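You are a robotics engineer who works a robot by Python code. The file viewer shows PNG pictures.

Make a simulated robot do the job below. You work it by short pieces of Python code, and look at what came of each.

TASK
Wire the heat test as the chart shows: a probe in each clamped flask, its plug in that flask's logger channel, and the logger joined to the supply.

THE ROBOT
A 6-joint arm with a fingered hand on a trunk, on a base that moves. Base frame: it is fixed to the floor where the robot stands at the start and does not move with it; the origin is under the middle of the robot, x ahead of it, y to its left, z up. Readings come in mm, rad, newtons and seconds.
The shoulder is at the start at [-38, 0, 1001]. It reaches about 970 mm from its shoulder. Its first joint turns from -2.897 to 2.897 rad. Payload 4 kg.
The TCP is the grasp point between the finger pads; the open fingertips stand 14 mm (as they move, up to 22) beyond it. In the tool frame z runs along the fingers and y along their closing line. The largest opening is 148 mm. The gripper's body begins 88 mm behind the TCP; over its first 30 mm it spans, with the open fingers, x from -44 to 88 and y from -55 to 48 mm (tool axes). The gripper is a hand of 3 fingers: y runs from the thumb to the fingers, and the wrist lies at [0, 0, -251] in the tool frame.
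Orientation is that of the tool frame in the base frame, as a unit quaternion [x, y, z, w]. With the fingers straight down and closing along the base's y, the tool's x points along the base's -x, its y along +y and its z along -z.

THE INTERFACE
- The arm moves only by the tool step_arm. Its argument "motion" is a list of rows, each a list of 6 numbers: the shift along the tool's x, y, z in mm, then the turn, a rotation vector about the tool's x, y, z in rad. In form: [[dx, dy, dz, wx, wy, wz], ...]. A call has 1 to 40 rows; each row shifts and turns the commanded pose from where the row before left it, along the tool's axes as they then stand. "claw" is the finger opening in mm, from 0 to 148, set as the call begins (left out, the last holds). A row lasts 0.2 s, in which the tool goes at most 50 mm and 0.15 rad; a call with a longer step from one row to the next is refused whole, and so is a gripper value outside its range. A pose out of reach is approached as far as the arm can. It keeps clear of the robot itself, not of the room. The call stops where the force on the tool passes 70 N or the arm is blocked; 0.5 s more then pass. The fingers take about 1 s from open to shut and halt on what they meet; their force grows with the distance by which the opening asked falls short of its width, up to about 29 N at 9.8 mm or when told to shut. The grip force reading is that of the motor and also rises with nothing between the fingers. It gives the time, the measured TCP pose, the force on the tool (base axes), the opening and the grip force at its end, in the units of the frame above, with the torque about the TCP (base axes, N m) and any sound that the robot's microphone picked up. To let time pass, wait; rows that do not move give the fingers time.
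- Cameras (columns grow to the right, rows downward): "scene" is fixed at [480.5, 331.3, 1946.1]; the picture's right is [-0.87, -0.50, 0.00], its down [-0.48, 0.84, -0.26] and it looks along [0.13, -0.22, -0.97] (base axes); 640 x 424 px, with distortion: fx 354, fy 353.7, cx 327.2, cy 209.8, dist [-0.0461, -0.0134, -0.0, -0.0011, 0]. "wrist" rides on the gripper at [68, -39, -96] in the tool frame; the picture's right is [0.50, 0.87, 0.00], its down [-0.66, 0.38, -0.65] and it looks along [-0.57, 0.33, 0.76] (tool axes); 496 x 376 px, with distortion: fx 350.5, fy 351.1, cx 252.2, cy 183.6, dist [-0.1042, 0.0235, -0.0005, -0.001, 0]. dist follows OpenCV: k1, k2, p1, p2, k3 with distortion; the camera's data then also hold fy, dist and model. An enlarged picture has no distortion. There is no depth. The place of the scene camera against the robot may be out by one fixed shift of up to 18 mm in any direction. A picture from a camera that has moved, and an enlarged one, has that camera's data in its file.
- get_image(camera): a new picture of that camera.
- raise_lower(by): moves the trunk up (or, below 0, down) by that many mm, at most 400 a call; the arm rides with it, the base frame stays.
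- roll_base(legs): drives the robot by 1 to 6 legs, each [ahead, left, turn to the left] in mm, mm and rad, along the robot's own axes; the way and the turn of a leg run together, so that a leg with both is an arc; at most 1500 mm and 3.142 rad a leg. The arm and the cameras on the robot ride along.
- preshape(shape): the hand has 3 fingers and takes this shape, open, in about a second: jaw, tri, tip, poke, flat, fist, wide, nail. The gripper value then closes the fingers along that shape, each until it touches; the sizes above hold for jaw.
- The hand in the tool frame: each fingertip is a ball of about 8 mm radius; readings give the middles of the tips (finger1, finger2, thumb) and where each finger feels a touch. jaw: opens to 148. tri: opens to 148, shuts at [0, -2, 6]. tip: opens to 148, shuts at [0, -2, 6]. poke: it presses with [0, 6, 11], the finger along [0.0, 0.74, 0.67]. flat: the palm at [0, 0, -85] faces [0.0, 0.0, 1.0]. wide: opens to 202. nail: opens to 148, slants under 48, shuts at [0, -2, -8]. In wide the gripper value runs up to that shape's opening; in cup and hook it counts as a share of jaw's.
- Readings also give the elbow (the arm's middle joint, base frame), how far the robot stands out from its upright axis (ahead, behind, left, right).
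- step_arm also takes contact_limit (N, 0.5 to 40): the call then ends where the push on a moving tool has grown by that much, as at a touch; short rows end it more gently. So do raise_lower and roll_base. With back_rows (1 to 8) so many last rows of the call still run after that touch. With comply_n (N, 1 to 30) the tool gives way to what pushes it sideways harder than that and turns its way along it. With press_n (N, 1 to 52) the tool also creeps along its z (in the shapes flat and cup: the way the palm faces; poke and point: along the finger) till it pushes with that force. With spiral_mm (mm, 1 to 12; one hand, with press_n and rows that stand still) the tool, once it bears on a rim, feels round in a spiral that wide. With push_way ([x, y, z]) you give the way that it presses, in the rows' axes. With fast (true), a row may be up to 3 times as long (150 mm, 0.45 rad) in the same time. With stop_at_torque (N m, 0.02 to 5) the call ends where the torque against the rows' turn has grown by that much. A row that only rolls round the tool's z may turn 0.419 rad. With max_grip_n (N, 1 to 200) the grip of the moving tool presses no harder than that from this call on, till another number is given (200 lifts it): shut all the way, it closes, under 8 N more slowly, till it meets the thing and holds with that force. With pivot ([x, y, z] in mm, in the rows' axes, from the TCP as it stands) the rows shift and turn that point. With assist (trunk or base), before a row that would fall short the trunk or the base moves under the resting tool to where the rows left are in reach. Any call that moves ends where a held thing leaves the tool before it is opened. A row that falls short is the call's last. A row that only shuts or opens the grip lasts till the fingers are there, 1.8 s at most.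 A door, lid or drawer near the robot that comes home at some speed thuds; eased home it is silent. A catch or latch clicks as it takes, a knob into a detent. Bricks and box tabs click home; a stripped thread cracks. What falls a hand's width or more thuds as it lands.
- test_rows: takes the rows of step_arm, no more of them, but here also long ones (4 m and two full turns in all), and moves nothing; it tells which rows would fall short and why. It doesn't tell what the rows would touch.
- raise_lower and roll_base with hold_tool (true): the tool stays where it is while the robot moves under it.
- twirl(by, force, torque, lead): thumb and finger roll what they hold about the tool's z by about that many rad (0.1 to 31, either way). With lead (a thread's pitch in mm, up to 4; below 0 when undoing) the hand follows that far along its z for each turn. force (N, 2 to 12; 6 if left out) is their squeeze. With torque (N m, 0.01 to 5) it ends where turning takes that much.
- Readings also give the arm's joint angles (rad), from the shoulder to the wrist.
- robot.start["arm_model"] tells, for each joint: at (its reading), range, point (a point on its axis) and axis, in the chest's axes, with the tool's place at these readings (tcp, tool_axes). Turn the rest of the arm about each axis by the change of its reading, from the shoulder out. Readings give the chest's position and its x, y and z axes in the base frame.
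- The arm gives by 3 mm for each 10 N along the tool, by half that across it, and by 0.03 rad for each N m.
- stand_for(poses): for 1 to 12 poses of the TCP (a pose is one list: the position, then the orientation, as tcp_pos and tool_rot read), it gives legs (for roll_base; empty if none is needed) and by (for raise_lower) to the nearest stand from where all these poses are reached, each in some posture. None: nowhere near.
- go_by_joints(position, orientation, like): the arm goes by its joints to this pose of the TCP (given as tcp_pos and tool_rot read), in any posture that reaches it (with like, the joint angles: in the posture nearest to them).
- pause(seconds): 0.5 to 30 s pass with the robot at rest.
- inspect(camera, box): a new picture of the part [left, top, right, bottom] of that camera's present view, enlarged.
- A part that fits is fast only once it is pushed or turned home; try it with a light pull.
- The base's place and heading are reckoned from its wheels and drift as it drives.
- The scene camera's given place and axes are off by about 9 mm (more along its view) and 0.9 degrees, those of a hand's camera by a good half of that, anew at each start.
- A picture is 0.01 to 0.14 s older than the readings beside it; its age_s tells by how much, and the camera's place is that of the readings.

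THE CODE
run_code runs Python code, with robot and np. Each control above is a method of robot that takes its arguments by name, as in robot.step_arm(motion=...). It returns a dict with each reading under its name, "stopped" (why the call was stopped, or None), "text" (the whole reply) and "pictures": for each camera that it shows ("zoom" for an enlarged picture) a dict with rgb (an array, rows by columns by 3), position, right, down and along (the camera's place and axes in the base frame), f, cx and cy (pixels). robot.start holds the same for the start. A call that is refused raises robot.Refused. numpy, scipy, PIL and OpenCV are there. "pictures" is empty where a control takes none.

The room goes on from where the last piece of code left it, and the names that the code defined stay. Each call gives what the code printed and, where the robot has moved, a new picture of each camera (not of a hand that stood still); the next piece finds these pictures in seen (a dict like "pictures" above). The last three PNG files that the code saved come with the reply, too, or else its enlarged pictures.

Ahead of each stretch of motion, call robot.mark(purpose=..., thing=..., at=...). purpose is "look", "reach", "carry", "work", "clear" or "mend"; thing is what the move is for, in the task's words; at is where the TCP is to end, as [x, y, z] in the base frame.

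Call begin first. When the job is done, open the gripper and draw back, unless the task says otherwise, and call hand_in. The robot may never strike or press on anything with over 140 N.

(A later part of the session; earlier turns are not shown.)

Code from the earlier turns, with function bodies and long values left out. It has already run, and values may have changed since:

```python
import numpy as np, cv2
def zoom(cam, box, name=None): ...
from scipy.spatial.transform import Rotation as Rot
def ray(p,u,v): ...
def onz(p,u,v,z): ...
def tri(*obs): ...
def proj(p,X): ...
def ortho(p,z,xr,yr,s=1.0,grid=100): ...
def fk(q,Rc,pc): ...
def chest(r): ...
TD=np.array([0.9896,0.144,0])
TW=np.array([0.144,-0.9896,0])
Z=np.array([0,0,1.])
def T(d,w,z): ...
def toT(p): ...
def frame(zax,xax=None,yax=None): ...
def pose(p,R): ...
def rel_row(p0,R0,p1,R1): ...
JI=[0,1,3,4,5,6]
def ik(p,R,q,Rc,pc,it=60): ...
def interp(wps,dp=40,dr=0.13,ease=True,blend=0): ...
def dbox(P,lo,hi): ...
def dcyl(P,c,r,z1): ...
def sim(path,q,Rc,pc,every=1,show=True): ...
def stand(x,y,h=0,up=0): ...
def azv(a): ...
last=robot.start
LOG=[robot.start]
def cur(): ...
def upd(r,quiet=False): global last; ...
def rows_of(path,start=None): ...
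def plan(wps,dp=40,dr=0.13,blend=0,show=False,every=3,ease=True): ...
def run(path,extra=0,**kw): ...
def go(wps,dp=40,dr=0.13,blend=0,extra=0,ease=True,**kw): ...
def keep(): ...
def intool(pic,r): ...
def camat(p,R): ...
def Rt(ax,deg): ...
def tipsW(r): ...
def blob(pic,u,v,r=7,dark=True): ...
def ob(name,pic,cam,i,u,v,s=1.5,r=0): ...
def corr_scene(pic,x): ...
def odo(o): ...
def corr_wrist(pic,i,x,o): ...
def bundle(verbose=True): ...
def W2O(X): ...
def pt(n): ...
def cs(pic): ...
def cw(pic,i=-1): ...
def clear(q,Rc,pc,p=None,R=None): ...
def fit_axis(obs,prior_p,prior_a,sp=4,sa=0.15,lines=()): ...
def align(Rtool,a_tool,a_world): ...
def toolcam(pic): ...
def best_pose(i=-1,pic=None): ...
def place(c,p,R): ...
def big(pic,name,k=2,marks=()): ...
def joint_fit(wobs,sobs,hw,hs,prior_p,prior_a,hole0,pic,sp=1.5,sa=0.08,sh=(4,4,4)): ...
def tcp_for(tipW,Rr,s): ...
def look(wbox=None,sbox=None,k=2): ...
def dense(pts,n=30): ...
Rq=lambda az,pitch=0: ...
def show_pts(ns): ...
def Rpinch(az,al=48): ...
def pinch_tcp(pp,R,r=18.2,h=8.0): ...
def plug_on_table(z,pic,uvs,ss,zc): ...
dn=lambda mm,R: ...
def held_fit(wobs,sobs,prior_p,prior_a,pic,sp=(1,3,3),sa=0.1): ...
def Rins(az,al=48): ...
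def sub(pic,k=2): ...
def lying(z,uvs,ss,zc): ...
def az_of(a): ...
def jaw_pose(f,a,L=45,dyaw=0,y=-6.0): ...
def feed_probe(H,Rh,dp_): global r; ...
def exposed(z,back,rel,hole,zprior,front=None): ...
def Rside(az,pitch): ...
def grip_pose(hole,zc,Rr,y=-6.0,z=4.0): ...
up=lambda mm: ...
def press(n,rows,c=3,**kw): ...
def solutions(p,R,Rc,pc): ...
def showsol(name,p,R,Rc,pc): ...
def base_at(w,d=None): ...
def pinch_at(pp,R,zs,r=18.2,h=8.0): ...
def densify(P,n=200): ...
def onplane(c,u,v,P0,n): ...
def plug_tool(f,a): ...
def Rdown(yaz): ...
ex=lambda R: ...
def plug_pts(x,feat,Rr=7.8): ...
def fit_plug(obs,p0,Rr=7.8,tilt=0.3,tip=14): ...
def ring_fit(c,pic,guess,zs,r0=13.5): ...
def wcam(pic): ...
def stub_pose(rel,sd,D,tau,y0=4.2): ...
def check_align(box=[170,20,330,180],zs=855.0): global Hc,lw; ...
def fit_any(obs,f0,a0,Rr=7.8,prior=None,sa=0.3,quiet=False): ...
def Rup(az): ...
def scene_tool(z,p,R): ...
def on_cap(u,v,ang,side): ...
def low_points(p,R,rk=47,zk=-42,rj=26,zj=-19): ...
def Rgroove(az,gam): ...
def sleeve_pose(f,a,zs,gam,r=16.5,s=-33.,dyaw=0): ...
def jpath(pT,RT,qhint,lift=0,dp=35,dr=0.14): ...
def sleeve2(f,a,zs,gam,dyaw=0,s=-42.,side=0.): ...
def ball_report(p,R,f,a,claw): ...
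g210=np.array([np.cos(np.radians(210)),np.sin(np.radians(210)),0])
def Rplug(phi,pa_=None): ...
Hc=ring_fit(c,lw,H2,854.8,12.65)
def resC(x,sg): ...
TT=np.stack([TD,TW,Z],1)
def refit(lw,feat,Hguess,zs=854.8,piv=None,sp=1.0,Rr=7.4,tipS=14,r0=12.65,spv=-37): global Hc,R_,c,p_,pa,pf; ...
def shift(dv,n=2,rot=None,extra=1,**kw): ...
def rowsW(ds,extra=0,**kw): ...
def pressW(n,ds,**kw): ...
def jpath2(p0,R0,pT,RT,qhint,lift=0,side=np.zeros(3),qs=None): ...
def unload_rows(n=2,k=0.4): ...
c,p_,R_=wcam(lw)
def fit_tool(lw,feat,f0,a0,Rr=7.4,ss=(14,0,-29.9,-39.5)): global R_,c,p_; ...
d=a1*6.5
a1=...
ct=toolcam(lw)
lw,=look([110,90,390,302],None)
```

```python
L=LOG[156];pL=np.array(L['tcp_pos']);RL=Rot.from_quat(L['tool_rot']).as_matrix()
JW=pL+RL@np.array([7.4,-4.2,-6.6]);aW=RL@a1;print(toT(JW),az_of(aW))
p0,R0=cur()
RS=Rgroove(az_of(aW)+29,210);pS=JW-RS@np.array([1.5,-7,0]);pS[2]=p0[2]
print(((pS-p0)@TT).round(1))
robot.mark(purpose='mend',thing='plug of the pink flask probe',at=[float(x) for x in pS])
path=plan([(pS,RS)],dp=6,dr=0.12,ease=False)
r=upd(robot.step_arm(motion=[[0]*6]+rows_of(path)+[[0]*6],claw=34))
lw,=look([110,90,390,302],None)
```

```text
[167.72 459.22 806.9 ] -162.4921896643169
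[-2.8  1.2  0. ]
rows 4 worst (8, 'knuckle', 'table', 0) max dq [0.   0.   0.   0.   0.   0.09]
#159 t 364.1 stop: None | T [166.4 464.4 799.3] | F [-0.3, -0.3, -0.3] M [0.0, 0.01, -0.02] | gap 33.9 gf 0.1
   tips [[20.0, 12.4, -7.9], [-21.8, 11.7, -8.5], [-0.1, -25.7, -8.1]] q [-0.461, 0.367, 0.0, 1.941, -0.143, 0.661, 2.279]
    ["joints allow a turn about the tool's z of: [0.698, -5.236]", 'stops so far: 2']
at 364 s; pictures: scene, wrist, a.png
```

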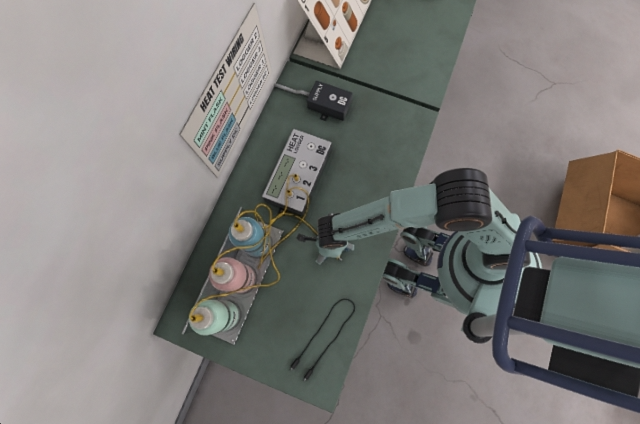

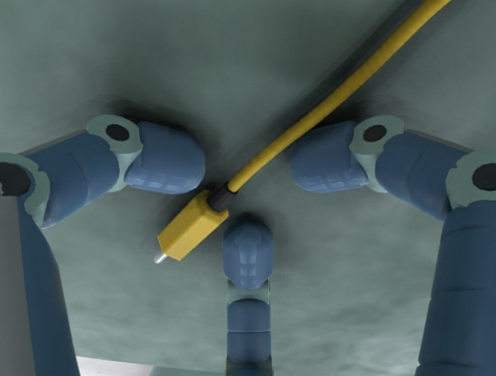

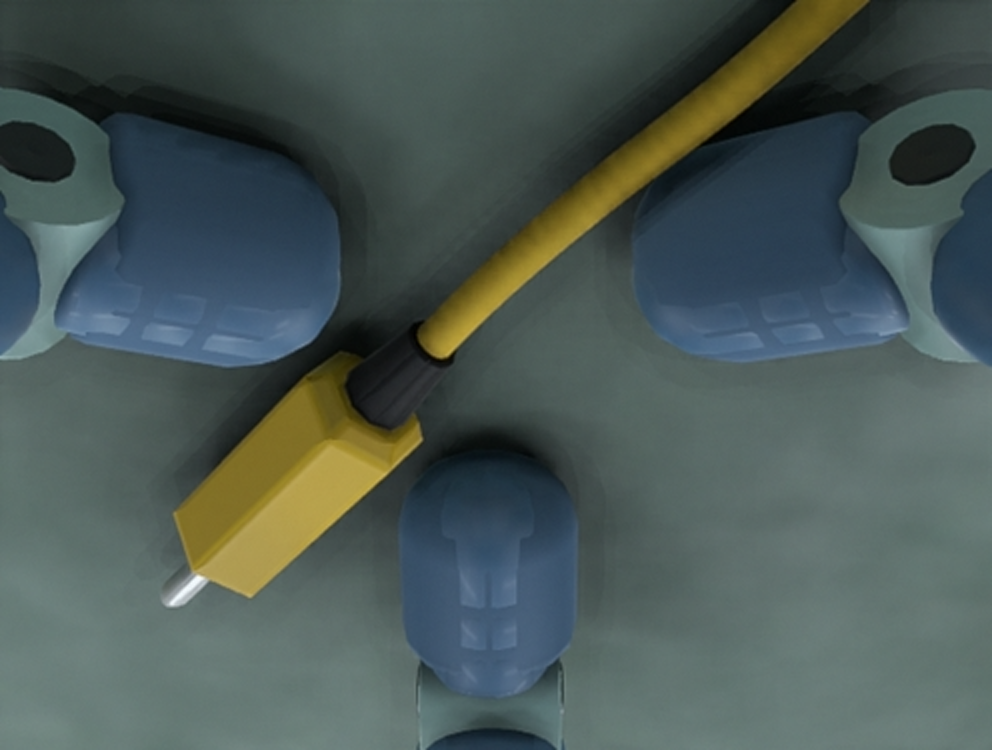

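```python
f1,a1=fit_tool(lw,[(12.2,None,175,594,2.),(-1.1,0,174,513,1.5),(-1.1,1,193,571,1.5),(-1.1,2,250,598,1.5),(-27.8,0,304,377,3.),(-27.8,1,326,440,2.),(-27.8,2,386,472,2.),(-39.5,None,434,341,3.)],g210*42+[0,0,-6],g210)
ct=toolcam(lw)
for uv in((520,258),(600,190),(700,115),(800,35)):
    print([onplane(ct,*uv,np.array([0,0,z_]),np.array([0,0,1.])).round(1) for z_ in(-4,-7)])
print('B at start:');Lb=LOG[137];print(Lb['fingertips'])
```

```text
front [-38.8 -11.3  -7. ] +- [1.1 0.3 0.8] axis [-0.988, -0.155, 0.006] +- [0.5 0.7] rms 0.59
az in tool 188.90596342342874
14 [-52.6 -13.5  -6.9] height 807.1
0 [-38.8 -11.3  -7. ] height 807.2
-29.9 [-9.2 -6.7 -7.1] height 807.3
-39.5 [ 0.3 -5.2 -7.2] height 807.4
f1 s -61.7 dist 14.4 [-2.2 14.2 -0.6]
f2 s -20.3 dist 20.2 [-3.1 19.9 -1.4]
th s -36.0 dist 20.2 [  3.1 -19.9  -0.9]
[array([11.7, -1.7, -4. ]), array([13.6, -2.9, -7. ])]
[array([22.1,  0.7, -4. ]), array([23.7, -0.6, -7. ])]
[array([33.,  4., -4.]), array([34.3,  2.6, -7. ])]
[array([43.3,  6.8, -4. ]), array([44.3,  5.3, -7. ])]
B at start:
[[19.5, 10.7, -9.0], [-18.3, 11.7, -7.7], [0.1, -22.0, -7.7]]
at 364 s; pictures: none, as the robot has not moved
```

```python
robot.mark(purpose='reach',thing='plug of the pink flask probe',at=[float(x) for x in cur()[0]+cur()[1]@np.array([-2.7,2.6,0])])
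r=upd(robot.step_arm(motion=[[-2.7,2.6,0.4,0,0,0]]))
r=upd(robot.step_arm(motion=[[0]*6]*8,claw=0,max_grip_n=10))
lw,=look([110,90,390,302],None)
```

```text
#160 t 364.6 stop: None | T [161.3 467.4 799.6] | F [0.2, 1.8, 0.7] M [0.01, -0.03, 0.01] | gap 33.8 gf 0.0
   tips [[21.4, 11.4, -7.7], [-21.8, 11.7, -8.5], [-0.1, -25.7, -8.1]] q [-0.459, 0.36, 0.0, 1.955, -0.145, 0.653, 2.278]
    ['touch: [[18.1, 9.5, 0.7], [-16.4, 11.9, -0.2], -]', "joints allow a turn about the tool's z of: [0.698, -5.236]", 'stops so far: 2']
#161 t 366.7 stop: None | T [161.1 467.6 799.6] | F [0.5, -0.1, -0.5] M [0.01, 0.0, 0.0] | gap 7.0 gf 6.9
   tips [[1.5, 2.0, -8.1], [-10.4, 7.5, -9.2], [-0.2, -15.1, -8.2]] q [-0.459, 0.36, 0.0, 1.955, -0.143, 0.654, 2.276]
    ['mean force: [0.12, -0.28, 1.55]', 'touch: [-, -, [-3.3, -9.0, -8.1]]', "joints allow a turn about the tool's z of: [0.698, -5.236]", 'stops so far: 2']
at 367 s; pictures: scene, wrist, a.png
```

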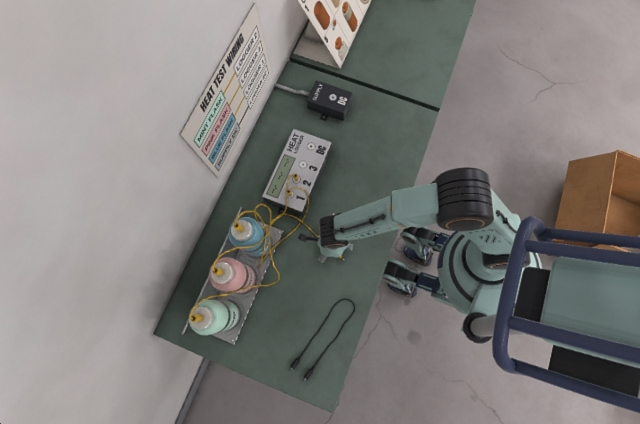

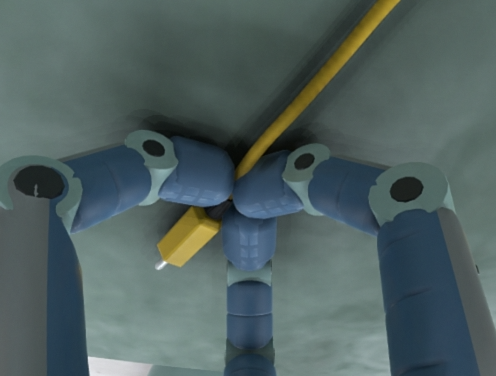

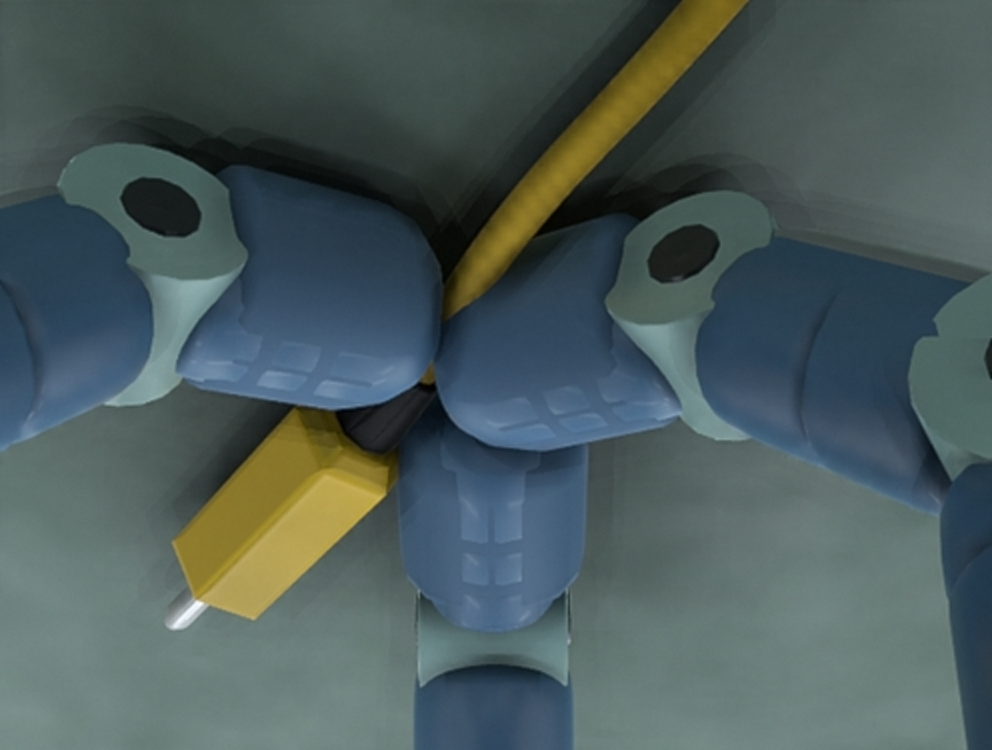

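```python
f1,a1=fit_tool(lw,[(12.2,None,179,616,2.),(-1.1,0,172,541,1.5),(-1.1,1,194,599,1.5),(-1.1,2,254,620,1.5),(-27.8,1,320,468,2.),(-27.8,2,385,491,2.)],g210*42+[0,0,-6],g210)
r=upd(robot.pause(seconds=0.6))
lw,=look([110,90,390,302],None)
```

```text
front [-40.5 -10.4  -8.6] +- [1.5 0.4 1.1] axis [-0.993, -0.118, 0.009] +- [0.6 0.7] rms 0.55
az in tool 186.79842446018108
14 [-54.4 -12.1  -8.5] height 808.4
0 [-40.5 -10.4  -8.6] height 808.5
-29.9 [-10.8  -6.9  -8.9] height 808.8
-39.5 [-1.2 -5.7 -9. ] height 808.9
f1 s -43.1 dist 7.4 [-0.9  7.3  0.9]
f2 s -32.0 dist 14.2 [-1.7 14.1 -0.3]
th s -39.4 dist 9.5 [ 1.1 -9.4  0.8]
#162 t 367.4 stop: None | T [161.2 467.5 799.6] | F [0.7, 0.5, 0.0] M [0.0, -0.03, 0.01] | gap 5.0 gf 4.2
   tips [[1.5, 2.0, -8.1], [-10.0, 6.0, -8.5], [-0.3, -14.4, -8.4]] q [-0.459, 0.36, 0.0, 1.955, -0.143, 0.654, 2.276]
    ['mean force: [0.21, -0.05, 0.58]', 'touch: [-, -, [-3.2, -8.4, -7.1]]', 'stops so far: 2']
at 367 s; pictures: scene, wrist, a.png
```

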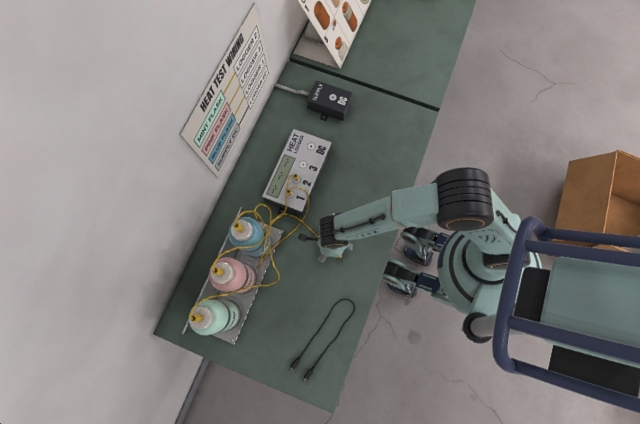

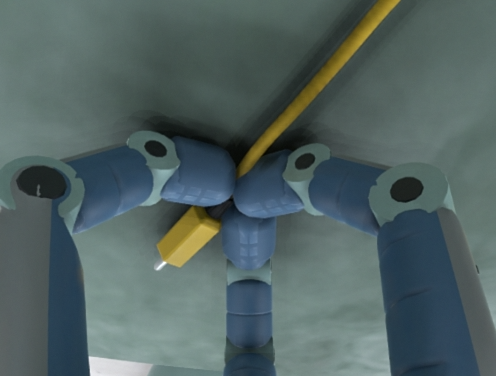

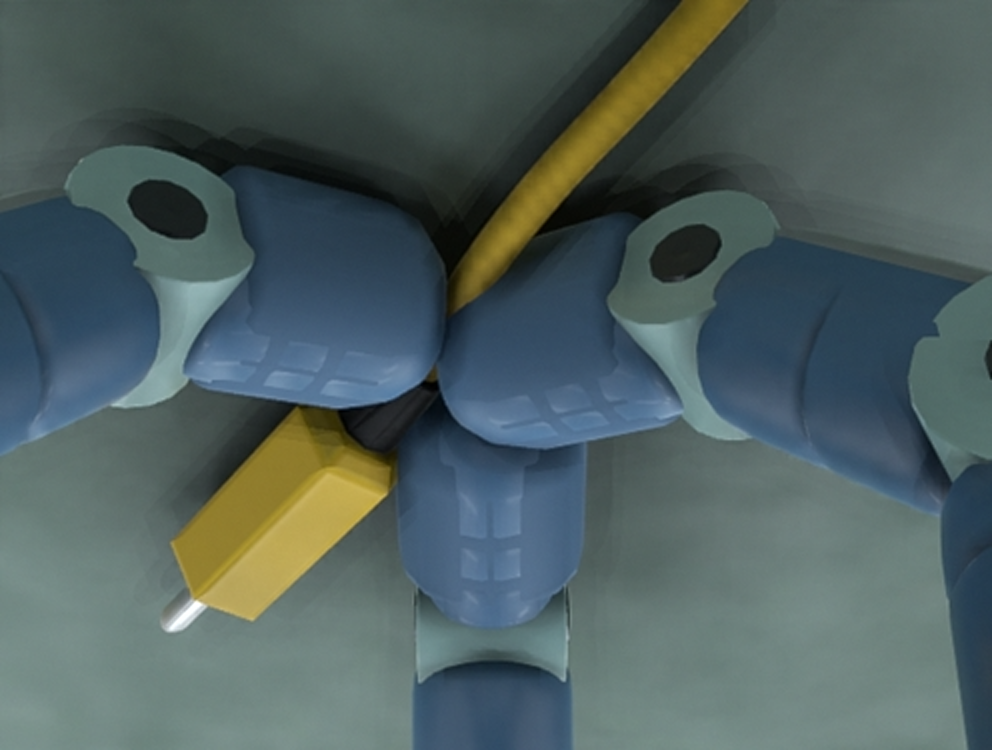

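```python
p0,R0=cur()
H3=T(343.8,680.7,854.8)
robot.mark(purpose='carry',thing='plug of the pink flask probe',at=[float(x) for x in H3+Z*70])
path=plan([(p0+Z*18,R0),(p0+Z*60+TW*15+TD*8,R0)],dp=9,dr=0.1,blend=1)
r=run(path,extra=1)
lw,lsx=look([110,140,310,292],[295,205,365,275])
```

```text
rows 10 worst (11, 'knuckle', 'table', 0) max dq [0.   0.01 0.01 0.   0.02 0.01]
#163 t 369.8 stop: None | T [169.5 483.2 858.6] | F [0.0, -0.1, 1.3] M [0.01, -0.01, -0.02] | gap 4.8 gf 4.1
   tips [[1.5, 2.0, -8.1], [-10.0, 6.0, -8.5], [0.7, -13.5, -8.2]] q [-0.429, 0.257, 0.0, 1.906, -0.113, 0.803, 2.215]
    ['touch: [-, -, [-3.3, -8.3, -6.9]]', "joints allow a turn about the tool's z of: [0.698, -5.236]", 'stops so far: 2']
at 370 s; pictures: scene, wrist, a.png, b.png
```

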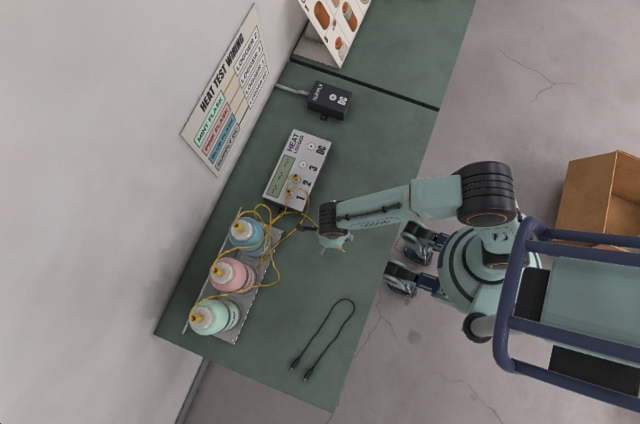

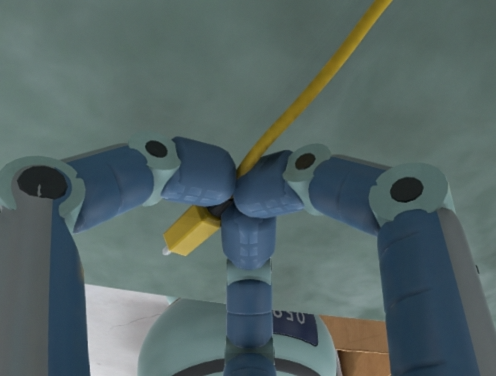

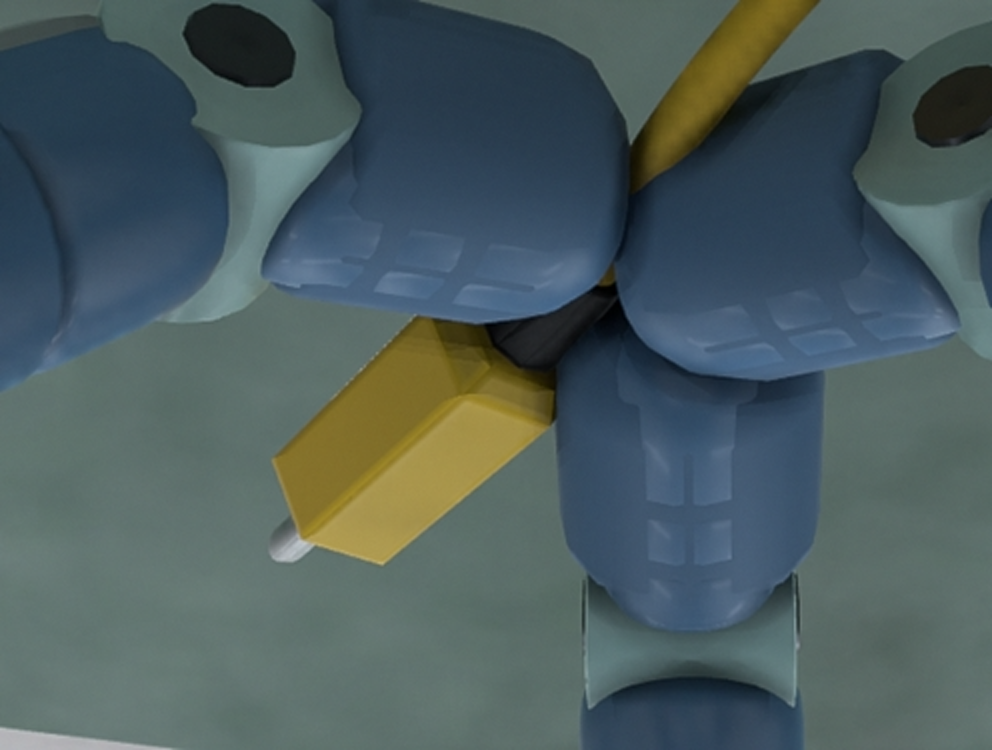

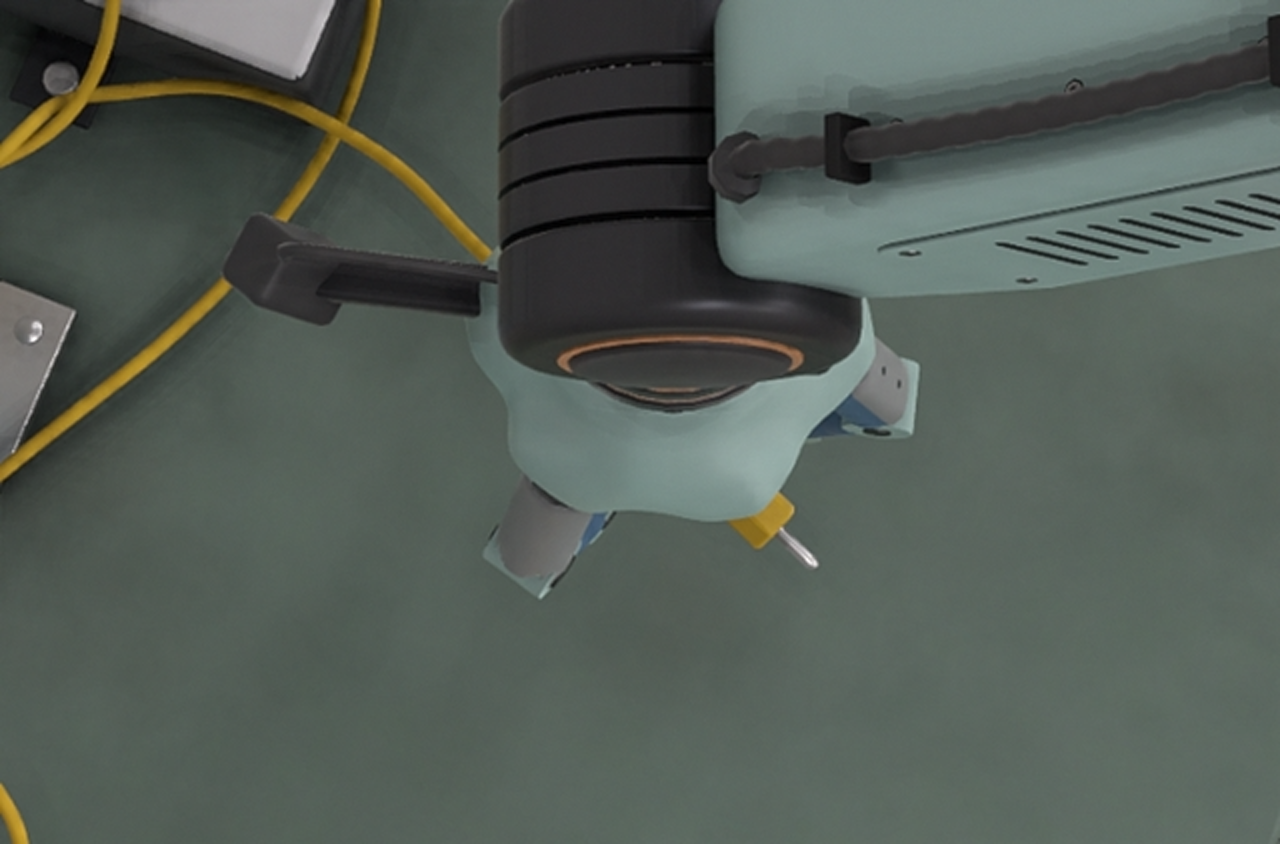

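```python
f1,a1=fit_tool(lw,[(12.2,None,286,546,3.),(-1.1,0,272,460,2.),(-1.1,1,301,539,2.),(-1.1,2,383,565,2.),(-27.8,1,462,395,3.),(-27.8,2,551,424,3.),(-39.5,None,612,290,8.)],g210*42+[0,0,-6],g210)
ct=toolcam(lw);cst=scene_tool(lsx,p_,R_)
obs=[(ct,)+f for f in [(12.2,None,286,546,3.),(-1.1,0,272,460,2.),(-1.1,1,301,539,2.),(-1.1,2,383,565,2.),(-27.8,1,462,395,3.),(-27.8,2,551,424,3.),(-39.5,None,612,290,8.)]]
pf,pa=fit_any(obs,f1,a1,Rr=7.4,prior=(-39,np.array([-3.3,-5.3,-7.0]),1.0))
print(proj(cst,pf+14*pa),proj(cst,pf),np.degrees(np.arctan2(pa[1],pa[0]))%360)
Rc,pc=chest(last)
for phi in (-20,-30,-40):
    RI=Rplug(phi);pI=tcp_for(H3+Z*12,RI,14)
    q,e=ik(pI,RI,[0.3,0.5,0,2.2,2.3,1.4,-1.3],Rc,pc)
    pD=tcp_for(H3-Z*14,RI,14)
    q2,e2=ik(pD,RI,q,Rc,pc)
    print(phi,toT(pI).round(0),q[JI].round(2),q2[JI].round(2),clear(q2,Rc,pc,pD,RI))
    print('   ',low_points(pD,RI))
```

```text
front [-42.5  -8.4  -0.7] +- [1.5 0.4 1.2] axis [-0.984, -0.118, 0.135] +- [0.6 0.7] rms 1.07
az in tool 186.84238357005054
14 [-56.3 -10.1   1.2] height 857.5
0 [-42.5  -8.4  -0.7] height 859.4
-29.9 [-13.1  -4.9  -4.7] height 863.4
-39.5 [-3.7 -3.8 -6. ] height 864.7
f1 s -45.5 dist 5.3 [-0.8  5.1 -1.2]
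f2 s -34.8 dist 10.9 [-1.7 10.3 -3.1]
th s -42.9 dist 10.3 [  1.  -10.1  -1.7]
front [-41.6  -8.7  -1.4] +- [0.6 0.2 0.5] axis [-0.984, -0.113, 0.141] +- [0.3 0.4] rms 0.96
[[814.54 568.39]] [[774.64 530.04]] 186.539606096723
-20 [352. 682. 922.] [ 0.24  0.5   2.06  2.33  1.19 -1.37] [ 0.24  0.57  2.05  2.35  1.22 -1.42] (-10, 'knuckle', 'logger')
    [(150, 47, [315.0, 723.0, 853.0]), (150, 26, [335.0, 702.0, 867.0]), (150, 36, [325.0, 712.0, 861.0]), (150, 42, [294.0, 728.0, 860.0])]
-30 [352. 680. 922.] [ 0.31  0.55  1.95  2.08  1.24 -1.26] [ 0.3   0.61  1.94  2.1   1.26 -1.3 ] (-10, 'knuckle', 'logger')
    [(150, 47, [323.0, 728.0, 853.0]), (150, 26, [339.0, 704.0, 867.0]), (150, 36, [331.0, 715.0, 861.0]), (150, 42, [303.0, 736.0, 860.0])]
-40 [352. 679. 922.] [ 0.34  0.61  1.81  1.87  1.31 -1.15] [ 0.34  0.67  1.8   1.88  1.32 -1.19] (-10, 'knuckle', 'logger')
    [(150, 47, [332.0, 731.0, 853.0]), (150, 26, [343.0, 704.0, 867.0]), (150, 36, [337.0, 717.0, 861.0]), (150, 42, [313.0, 743.0, 860.0])]
at 370 s; pictures: none, as the robot has not moved
```

```python
RI=Rplug(-30);pI=tcp_for(H3+Z*10,RI,14)
p0,R0=cur()
w=jpath2(p0,R0,pI+Z*28,RI,[0.31,0.55,0,1.95,2.08,1.24,-1.26],lift=45,side=-TD*28+TW*28)+[(pI,RI)]
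path=plan(w,dp=30,dr=0.12,blend=1.5,show=True,every=3)
for p,R in path[::3]:
    print(toT(p).round(0),'tip',toT(p+R@(pf+14*pa)).round(0),'z az',round(az_of(R[:,2])),'z el',round(np.degrees(np.arcsin(R[2,2]))),'cord dir',(R[:,0]@TT).round(2),'twist dist',np.linalg.norm(p-T(335,520,865)).round())
```

```text
goal joints [ 0.31  0.49  1.96  2.07  1.21 -1.21]
0 [172. 491. 865.] [-0.39  0.26  1.88 -0.04  0.84  2.09] (71, 'knuckle', 'table')  
3 [190. 538. 902.] [-0.14  0.29  1.73  0.28  1.1   1.47] (71, 'knuckle', 'logger')  
6 [210. 578. 930.] [0.06 0.34 1.62 0.54 1.29 1.  ] (75, 'knuckle', 'logger')  
9 [234. 610. 948.] [0.22 0.4  1.59 0.79 1.37 0.6 ] (88, 'knuckle', 'logger')  
12 [260. 634. 956.] [0.31 0.43 1.64 1.04 1.37 0.21] (84, 'knuckle', 'logger')  
15 [288. 651. 957.] [ 0.36  0.44  1.73  1.31  1.31 -0.19] (62, 'knuckle', 'logger')  
18 [317. 665. 955.] [ 0.37  0.46  1.84  1.61  1.24 -0.62] (48, 'knuckle', 'logger')  
21 [343. 677. 947.] [ 0.33  0.49  1.93  1.95  1.21 -1.06] (40, 'knuckle', 'logger')  
24 [352. 680. 920.] [ 0.3   0.56  1.95  2.09  1.24 -1.26] (14, 'knuckle', 'logger')  
rows 25 worst (14, 'knuckle', 'logger', 24) max dq [0.08 0.03 0.05 0.13 0.09 0.23]
[172. 491. 865.] tip [121. 468. 867.] z az -129 z el -87 cord dir [ 0.97  0.25 -0.04] twist dist 165.0
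[190. 538. 902.] tip [136. 526. 913.] z az -117 z el -72 cord dir [ 0.99  0.03 -0.16] twist dist 151.0
[210. 578. 930.] tip [154. 577. 938.] z az -103 z el -57 cord dir [ 0.99 -0.14 -0.06] twist dist 153.0
[234. 610. 948.] tip [178. 613. 943.] z az -89 z el -45 cord dir [ 0.96 -0.19  0.21] twist dist 159.0
[260. 634. 956.] tip [208. 634. 934.] z az -75 z el -34 cord dir [ 0.85 -0.13  0.51] twist dist 164.0
[288. 651. 957.] tip [247. 647. 920.] z az -61 z el -25 cord dir [ 0.64 -0.05  0.77] twist dist 167.0
[317. 665. 955.] tip [289. 660. 906.] z az -47 z el -17 cord dir [ 0.38 -0.04  0.93] twist dist 172.0
[343. 677. 947.] tip [330. 675. 892.] z az -34 z el -11 cord dir [ 0.14 -0.12  0.98] twist dist 177.0
[352. 680. 920.] tip [344. 681. 865.] z az -30 z el -8 cord dir [ 0.06 -0.17  0.98] twist dist 171.0
at 370 s; pictures: none, as the robot has not moved
```

```python
robot.mark(purpose='carry',thing='plug of the pink flask probe',at=[float(x) for x in pI])
r=run(path,extra=1)
lw,lsx=look([110,170,270,291],[255,130,365,240])
```

```text
#164 t 375.0 stop: None | T [353.1 677.6 922.2] | F [-0.6, -0.6, 0.2] M [0.01, -0.05, 0.03] | gap 3.3 gf 5.1
   tips [[1.5, 2.0, -8.1], [-9.2, 5.1, -8.9], [-0.5, -13.8, -6.4]] q [0.302, 0.553, 0.0, 1.948, 2.086, 1.237, -1.264]
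    ['touch: [-, -, [-3.5, -8.4, -6.5]]', "joints allow a turn about the tool's z of: [4.189, -1.745]", 'stops so far: 2']
at 375 s; pictures: scene, wrist, a.png, b.png
```

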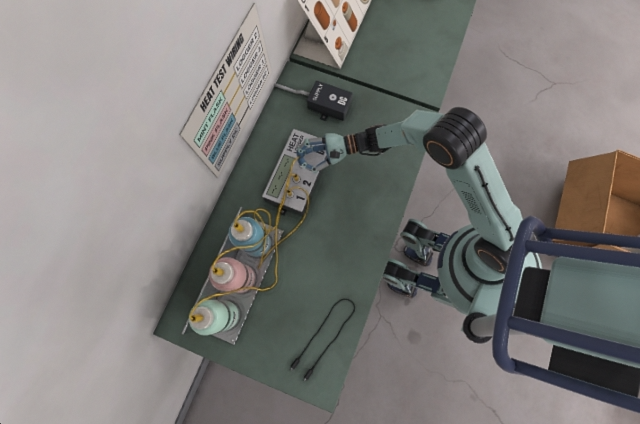

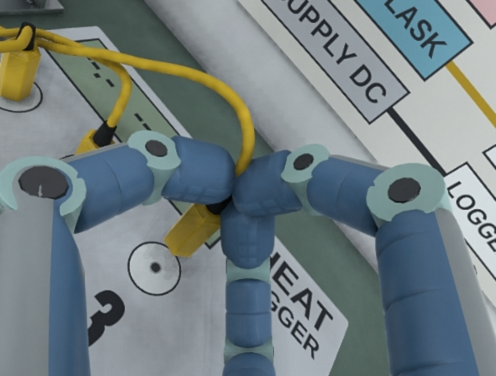

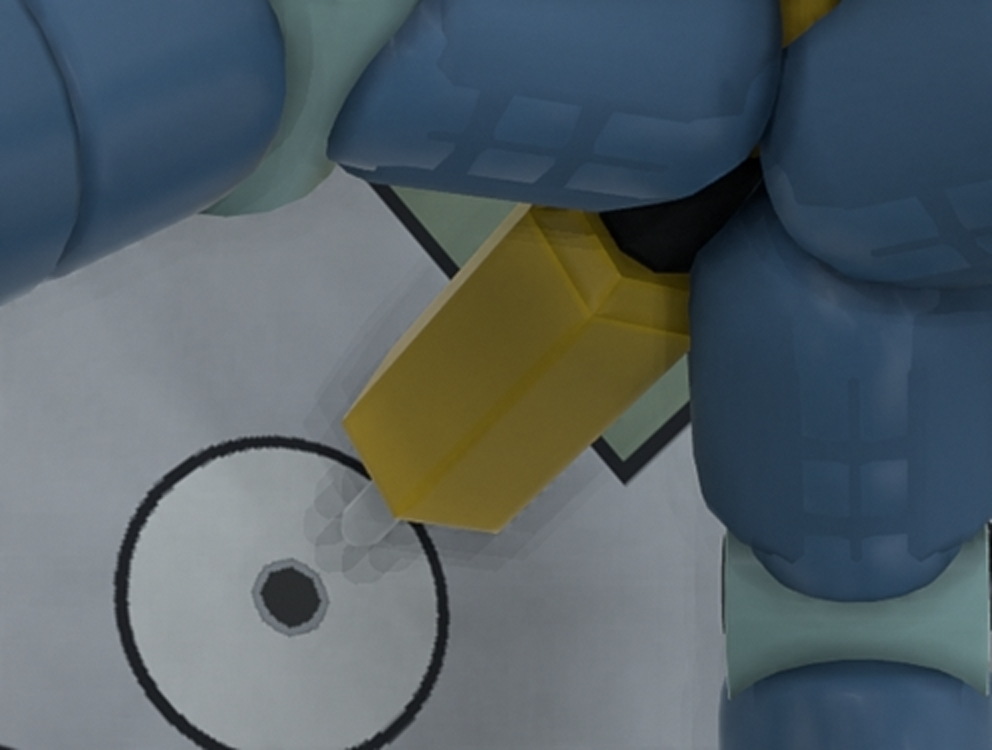

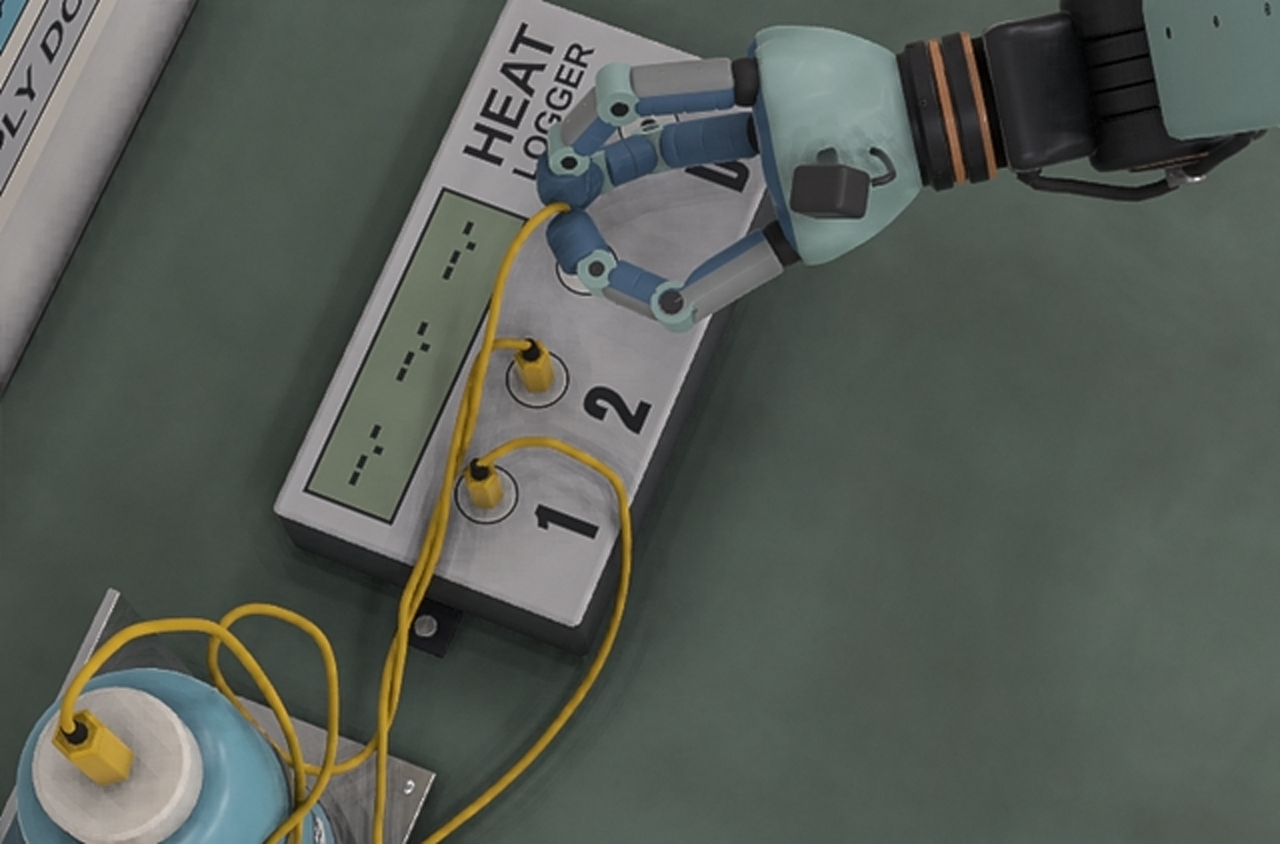

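```python
refit(lw,[(12.2,None,365,523,3.),(-1.1,0,343,423,2.),(-1.1,1,398,517,2.),(-1.1,2,496,533,2.),(-27.8,0,533,211,6.),(-27.8,1,591,315,2.)],H3,piv=np.array([-3.4,-5.3,-6.6]),spv=-39)
print('hole',toT(onz(c,290,597,854.8)).round(1),'tcp',toT(p_).round(1),'cam',toT(c['position']).round(0),np.degrees(np.arctan2(pa[1],pa[0]))%360)
```

```text
front [-43.7  -7.4  -0.9] +- [1.4 0.4 1.1] axis [-0.993, -0.084, 0.083] +- [0.3 0.6] rms 0.44
   pivot [-5.  -4.2 -4.2] tipW [345.3 681.  864.3] axisW [-0.03  0.06 -1.  ]
front [-42.   -7.9  -2.2] +- [0.6 0.2 0.5] axis [-0.993, -0.079, 0.093] +- [0.3 0.3] rms 0.55
   pivot [-3.3 -4.8 -5.8] tipW [344.2 681.  866.1] axisW [-0.02  0.06 -1.  ]
ring [343.8 681.4 854.8] r 12.78 n 49 rms 0.08
hole [343.9 681.3 854.8] tcp [352.9 678.6 922. ] cam [ 255.  681. 1001.] 184.5739502229097
at 375 s; pictures: none, as the robot has not moved
```

```python
H3=Hc.copy()
r=rowsW([(-0.3,0.1,-3.5),(-0.3,0.1,-3.5),(-0.2,0.1,-2)],extra=1)
lw,=look([110,170,270,291],None)
```

```text
#165 t 375.9 stop: None | T [351.2 678.3 912.8] | F [0.0, -1.2, -0.3] M [0.0, 0.01, -0.01] | gap 3.3 gf 4.8
   tips [[1.5, 2.0, -8.1], [-9.2, 5.1, -8.9], [-0.5, -13.8, -6.4]] q [0.304, 0.572, 0.0, 1.95, 2.089, 1.248, -1.281]
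    ['touch: [-, -, [-3.1, -8.0, -5.8]]', "joints allow a turn about the tool's z of: [4.189, -1.571]", 'stops so far: 2']
at 376 s; pictures: scene, wrist, a.png
```

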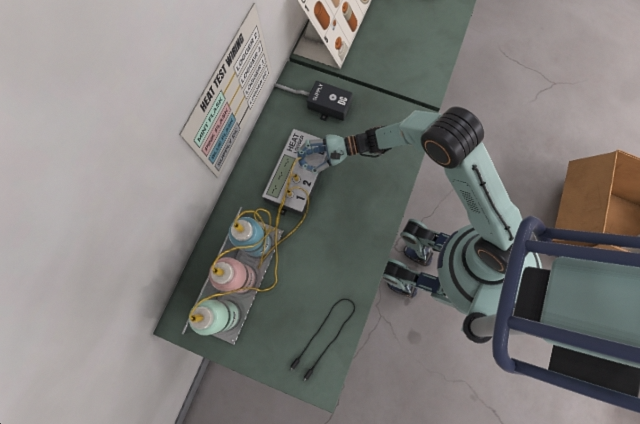

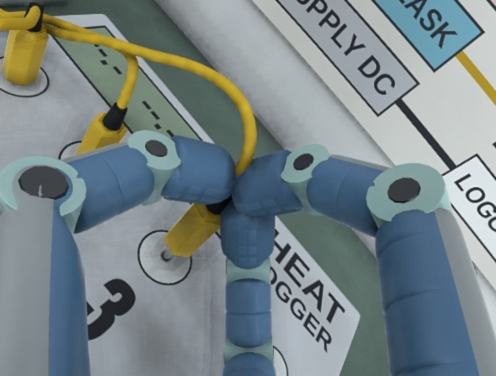

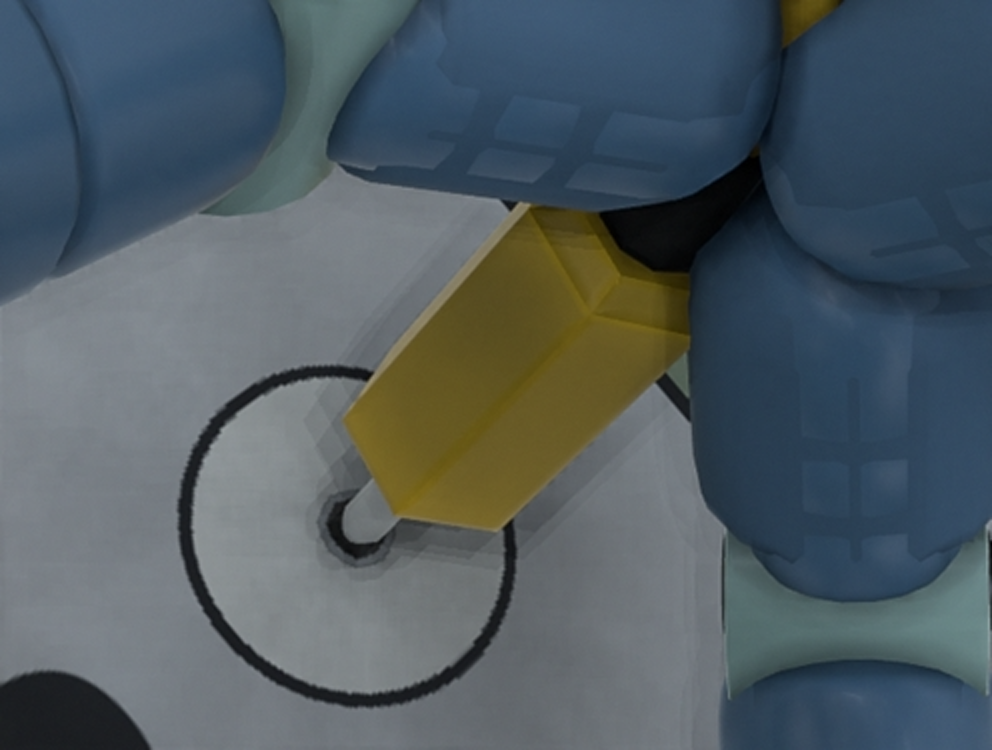

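```python
robot.mark(purpose='work',thing='plug of the pink flask probe into logger channel 3',at=[float(x) for x in T(350,680,894)])
r=rowsW([(0.7,0.1,-1.8),(-0.2,0.3,-1.8),(-0.3,0.5,-1.6)],contact_limit=3)
lw,=look([110,170,270,291],None)
```

```text
#166 t 377.0 stop: None | T [350.7 680.5 908.8] | F [0.5, 0.7, 1.8] M [0.0, 0.01, -0.02] | gap 3.3 gf 8.1
   tips [[1.5, 2.0, -8.1], [-9.6, 5.0, -9.5], [0.4, -13.7, -8.0]] q [0.305, 0.583, 0.0, 1.946, 2.089, 1.253, -1.286]
    ['touch: [-, -, [-3.7, -7.5, -6.3]]', "joints allow a turn about the tool's z of: [4.189, -1.571]", 'stops so far: 2']
at 377 s; pictures: scene, wrist, a.png
```

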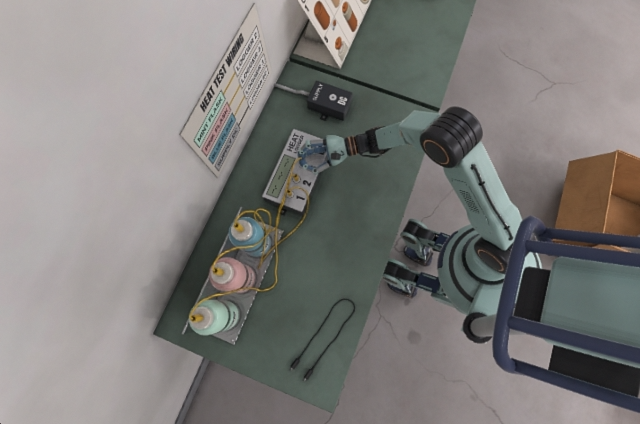

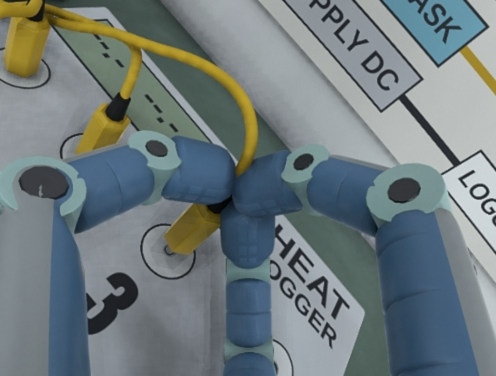

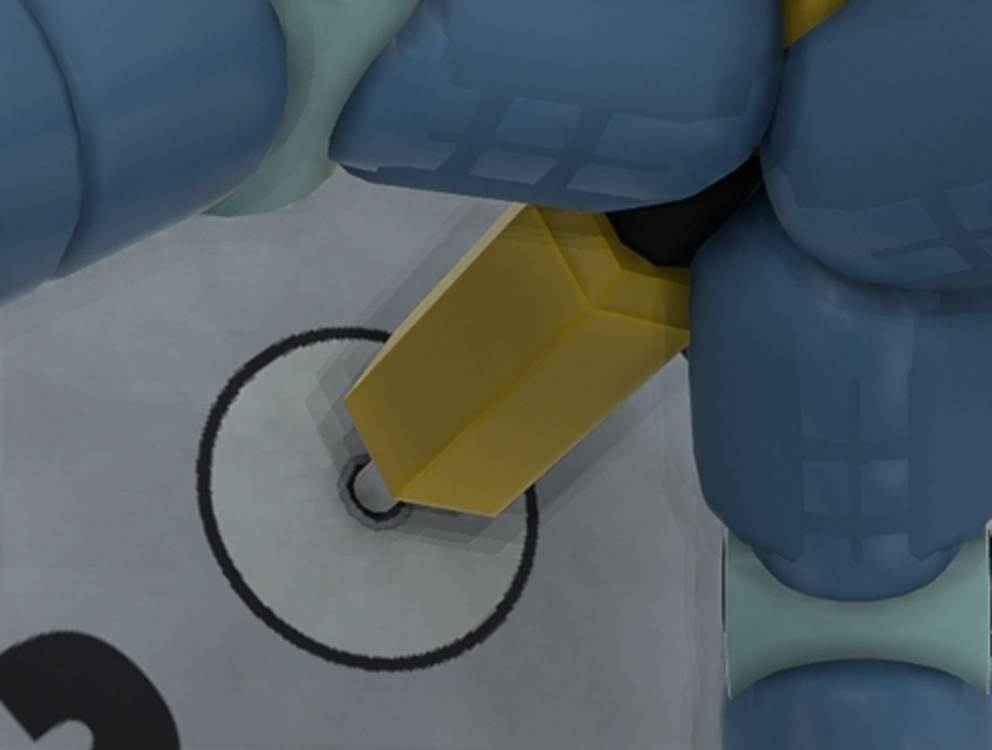

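```python
refit(lw,[(-1.1,0,344,402,2.),(-1.1,1,395,498,2.),(-1.1,2,496,518,2.),(-27.8,1,591,307,2.)],H3,piv=np.array([-3.4,-5.1,-6.4]),spv=-39,sp=0.7)
pvt=pf-39*pa;pv=p_+R_@pvt
print('pivot',toT(pv).round(1),'shift',((Hc-pv)@TT).round(1),'plug az in tool',np.degrees(np.arctan2(pa[1],pa[0]))%360,'droop',np.degrees(np.arcsin(pa[2])))
for g,dr_ in ((187,7),(195,10),(200,12),(205,10),(195,15)):
    at=np.array([np.cos(np.radians(g))*np.cos(np.radians(dr_)),np.sin(np.radians(g))*np.cos(np.radians(dr_)),np.sin(np.radians(dr_))])
    Rn=Rplug(-30,at);pn=Hc+Z*36.5-Rn@pvt
    print(g,dr_,toT(pn).round(0),min(o[2][2] for o in low_points(pn,Rn)))
```

```text
front [-41.8  -8.1  -1. ] +- [1.6 0.4 1.2] axis [-0.989, -0.09, 0.117] +- [0.3 0.6] rms 0.27
   pivot [-3.2 -4.6 -5.5] tipW [343.1 681.8 852.2] axisW [-0.01  0.03 -1.  ]
front [-41.4  -8.2  -1.2] +- [0.5 0.2 0.4] axis [-0.989, -0.089, 0.12] +- [0.3 0.3] rms 0.41
   pivot [-2.9 -4.7 -5.9] tipW [342.9 681.8 852.6] axisW [-0.    0.03 -1.  ]
ring [343.7 681.6 854.8] r 12.73 n 55 rms 0.06
pivot [343.  680.1 905.6] shift [  0.7   1.6 -50.8] plug az in tool 185.12549873645187 droop 6.912172966885689
187 7 [351. 682. 894.] 850.0
195 10 [351. 682. 894.] 856.0
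200 12 [351. 681. 894.] 861.0
205 10 [351. 681. 895.] 863.0
195 15 [351. 682. 894.] 860.0
at 377 s; pictures: none, as the robot has not moved
```

```python
g,dr_=202,11
at=np.array([np.cos(np.radians(g))*np.cos(np.radians(dr_)),np.sin(np.radians(g))*np.cos(np.radians(dr_)),np.sin(np.radians(dr_))])
Rn=Rplug(-30,at);pn=np.array([Hc[0],Hc[1],pv[2]-0.6])-Rn@pvt
p0,R0=cur();dlt=p0-p_;dR=R0@R_.T
path=plan([(pn+dlt,dR@Rn)],dp=3,dr=0.06,ease=True)
r=run(path,extra=1,contact_limit=7)
lw,=look([110,150,270,271],None)
```

```text
rows 7 worst (4, 'knuckle', 'logger', 0) max dq [0.   0.01 0.   0.01 0.01 0.04]
#167 t 379.1 stop: None | T [350.3 680.3 908.5] | F [-0.9, 0.0, 2.7] M [0.04, 0.06, 0.0] | gap 2.4 gf 10.6
   tips [[1.5, 2.0, -8.1], [-9.6, 5.0, -9.5], [0.4, -13.7, -8.0]] q [0.3, 0.552, 0.0, 1.953, 2.07, 1.185, -1.525]
    ['touch: [-, -, [-3.0, -6.3, -5.8]]', "joints allow a turn about the tool's z of: [4.538, -1.396]", 'stops so far: 2']
at 379 s; pictures: scene, wrist, a.png
```

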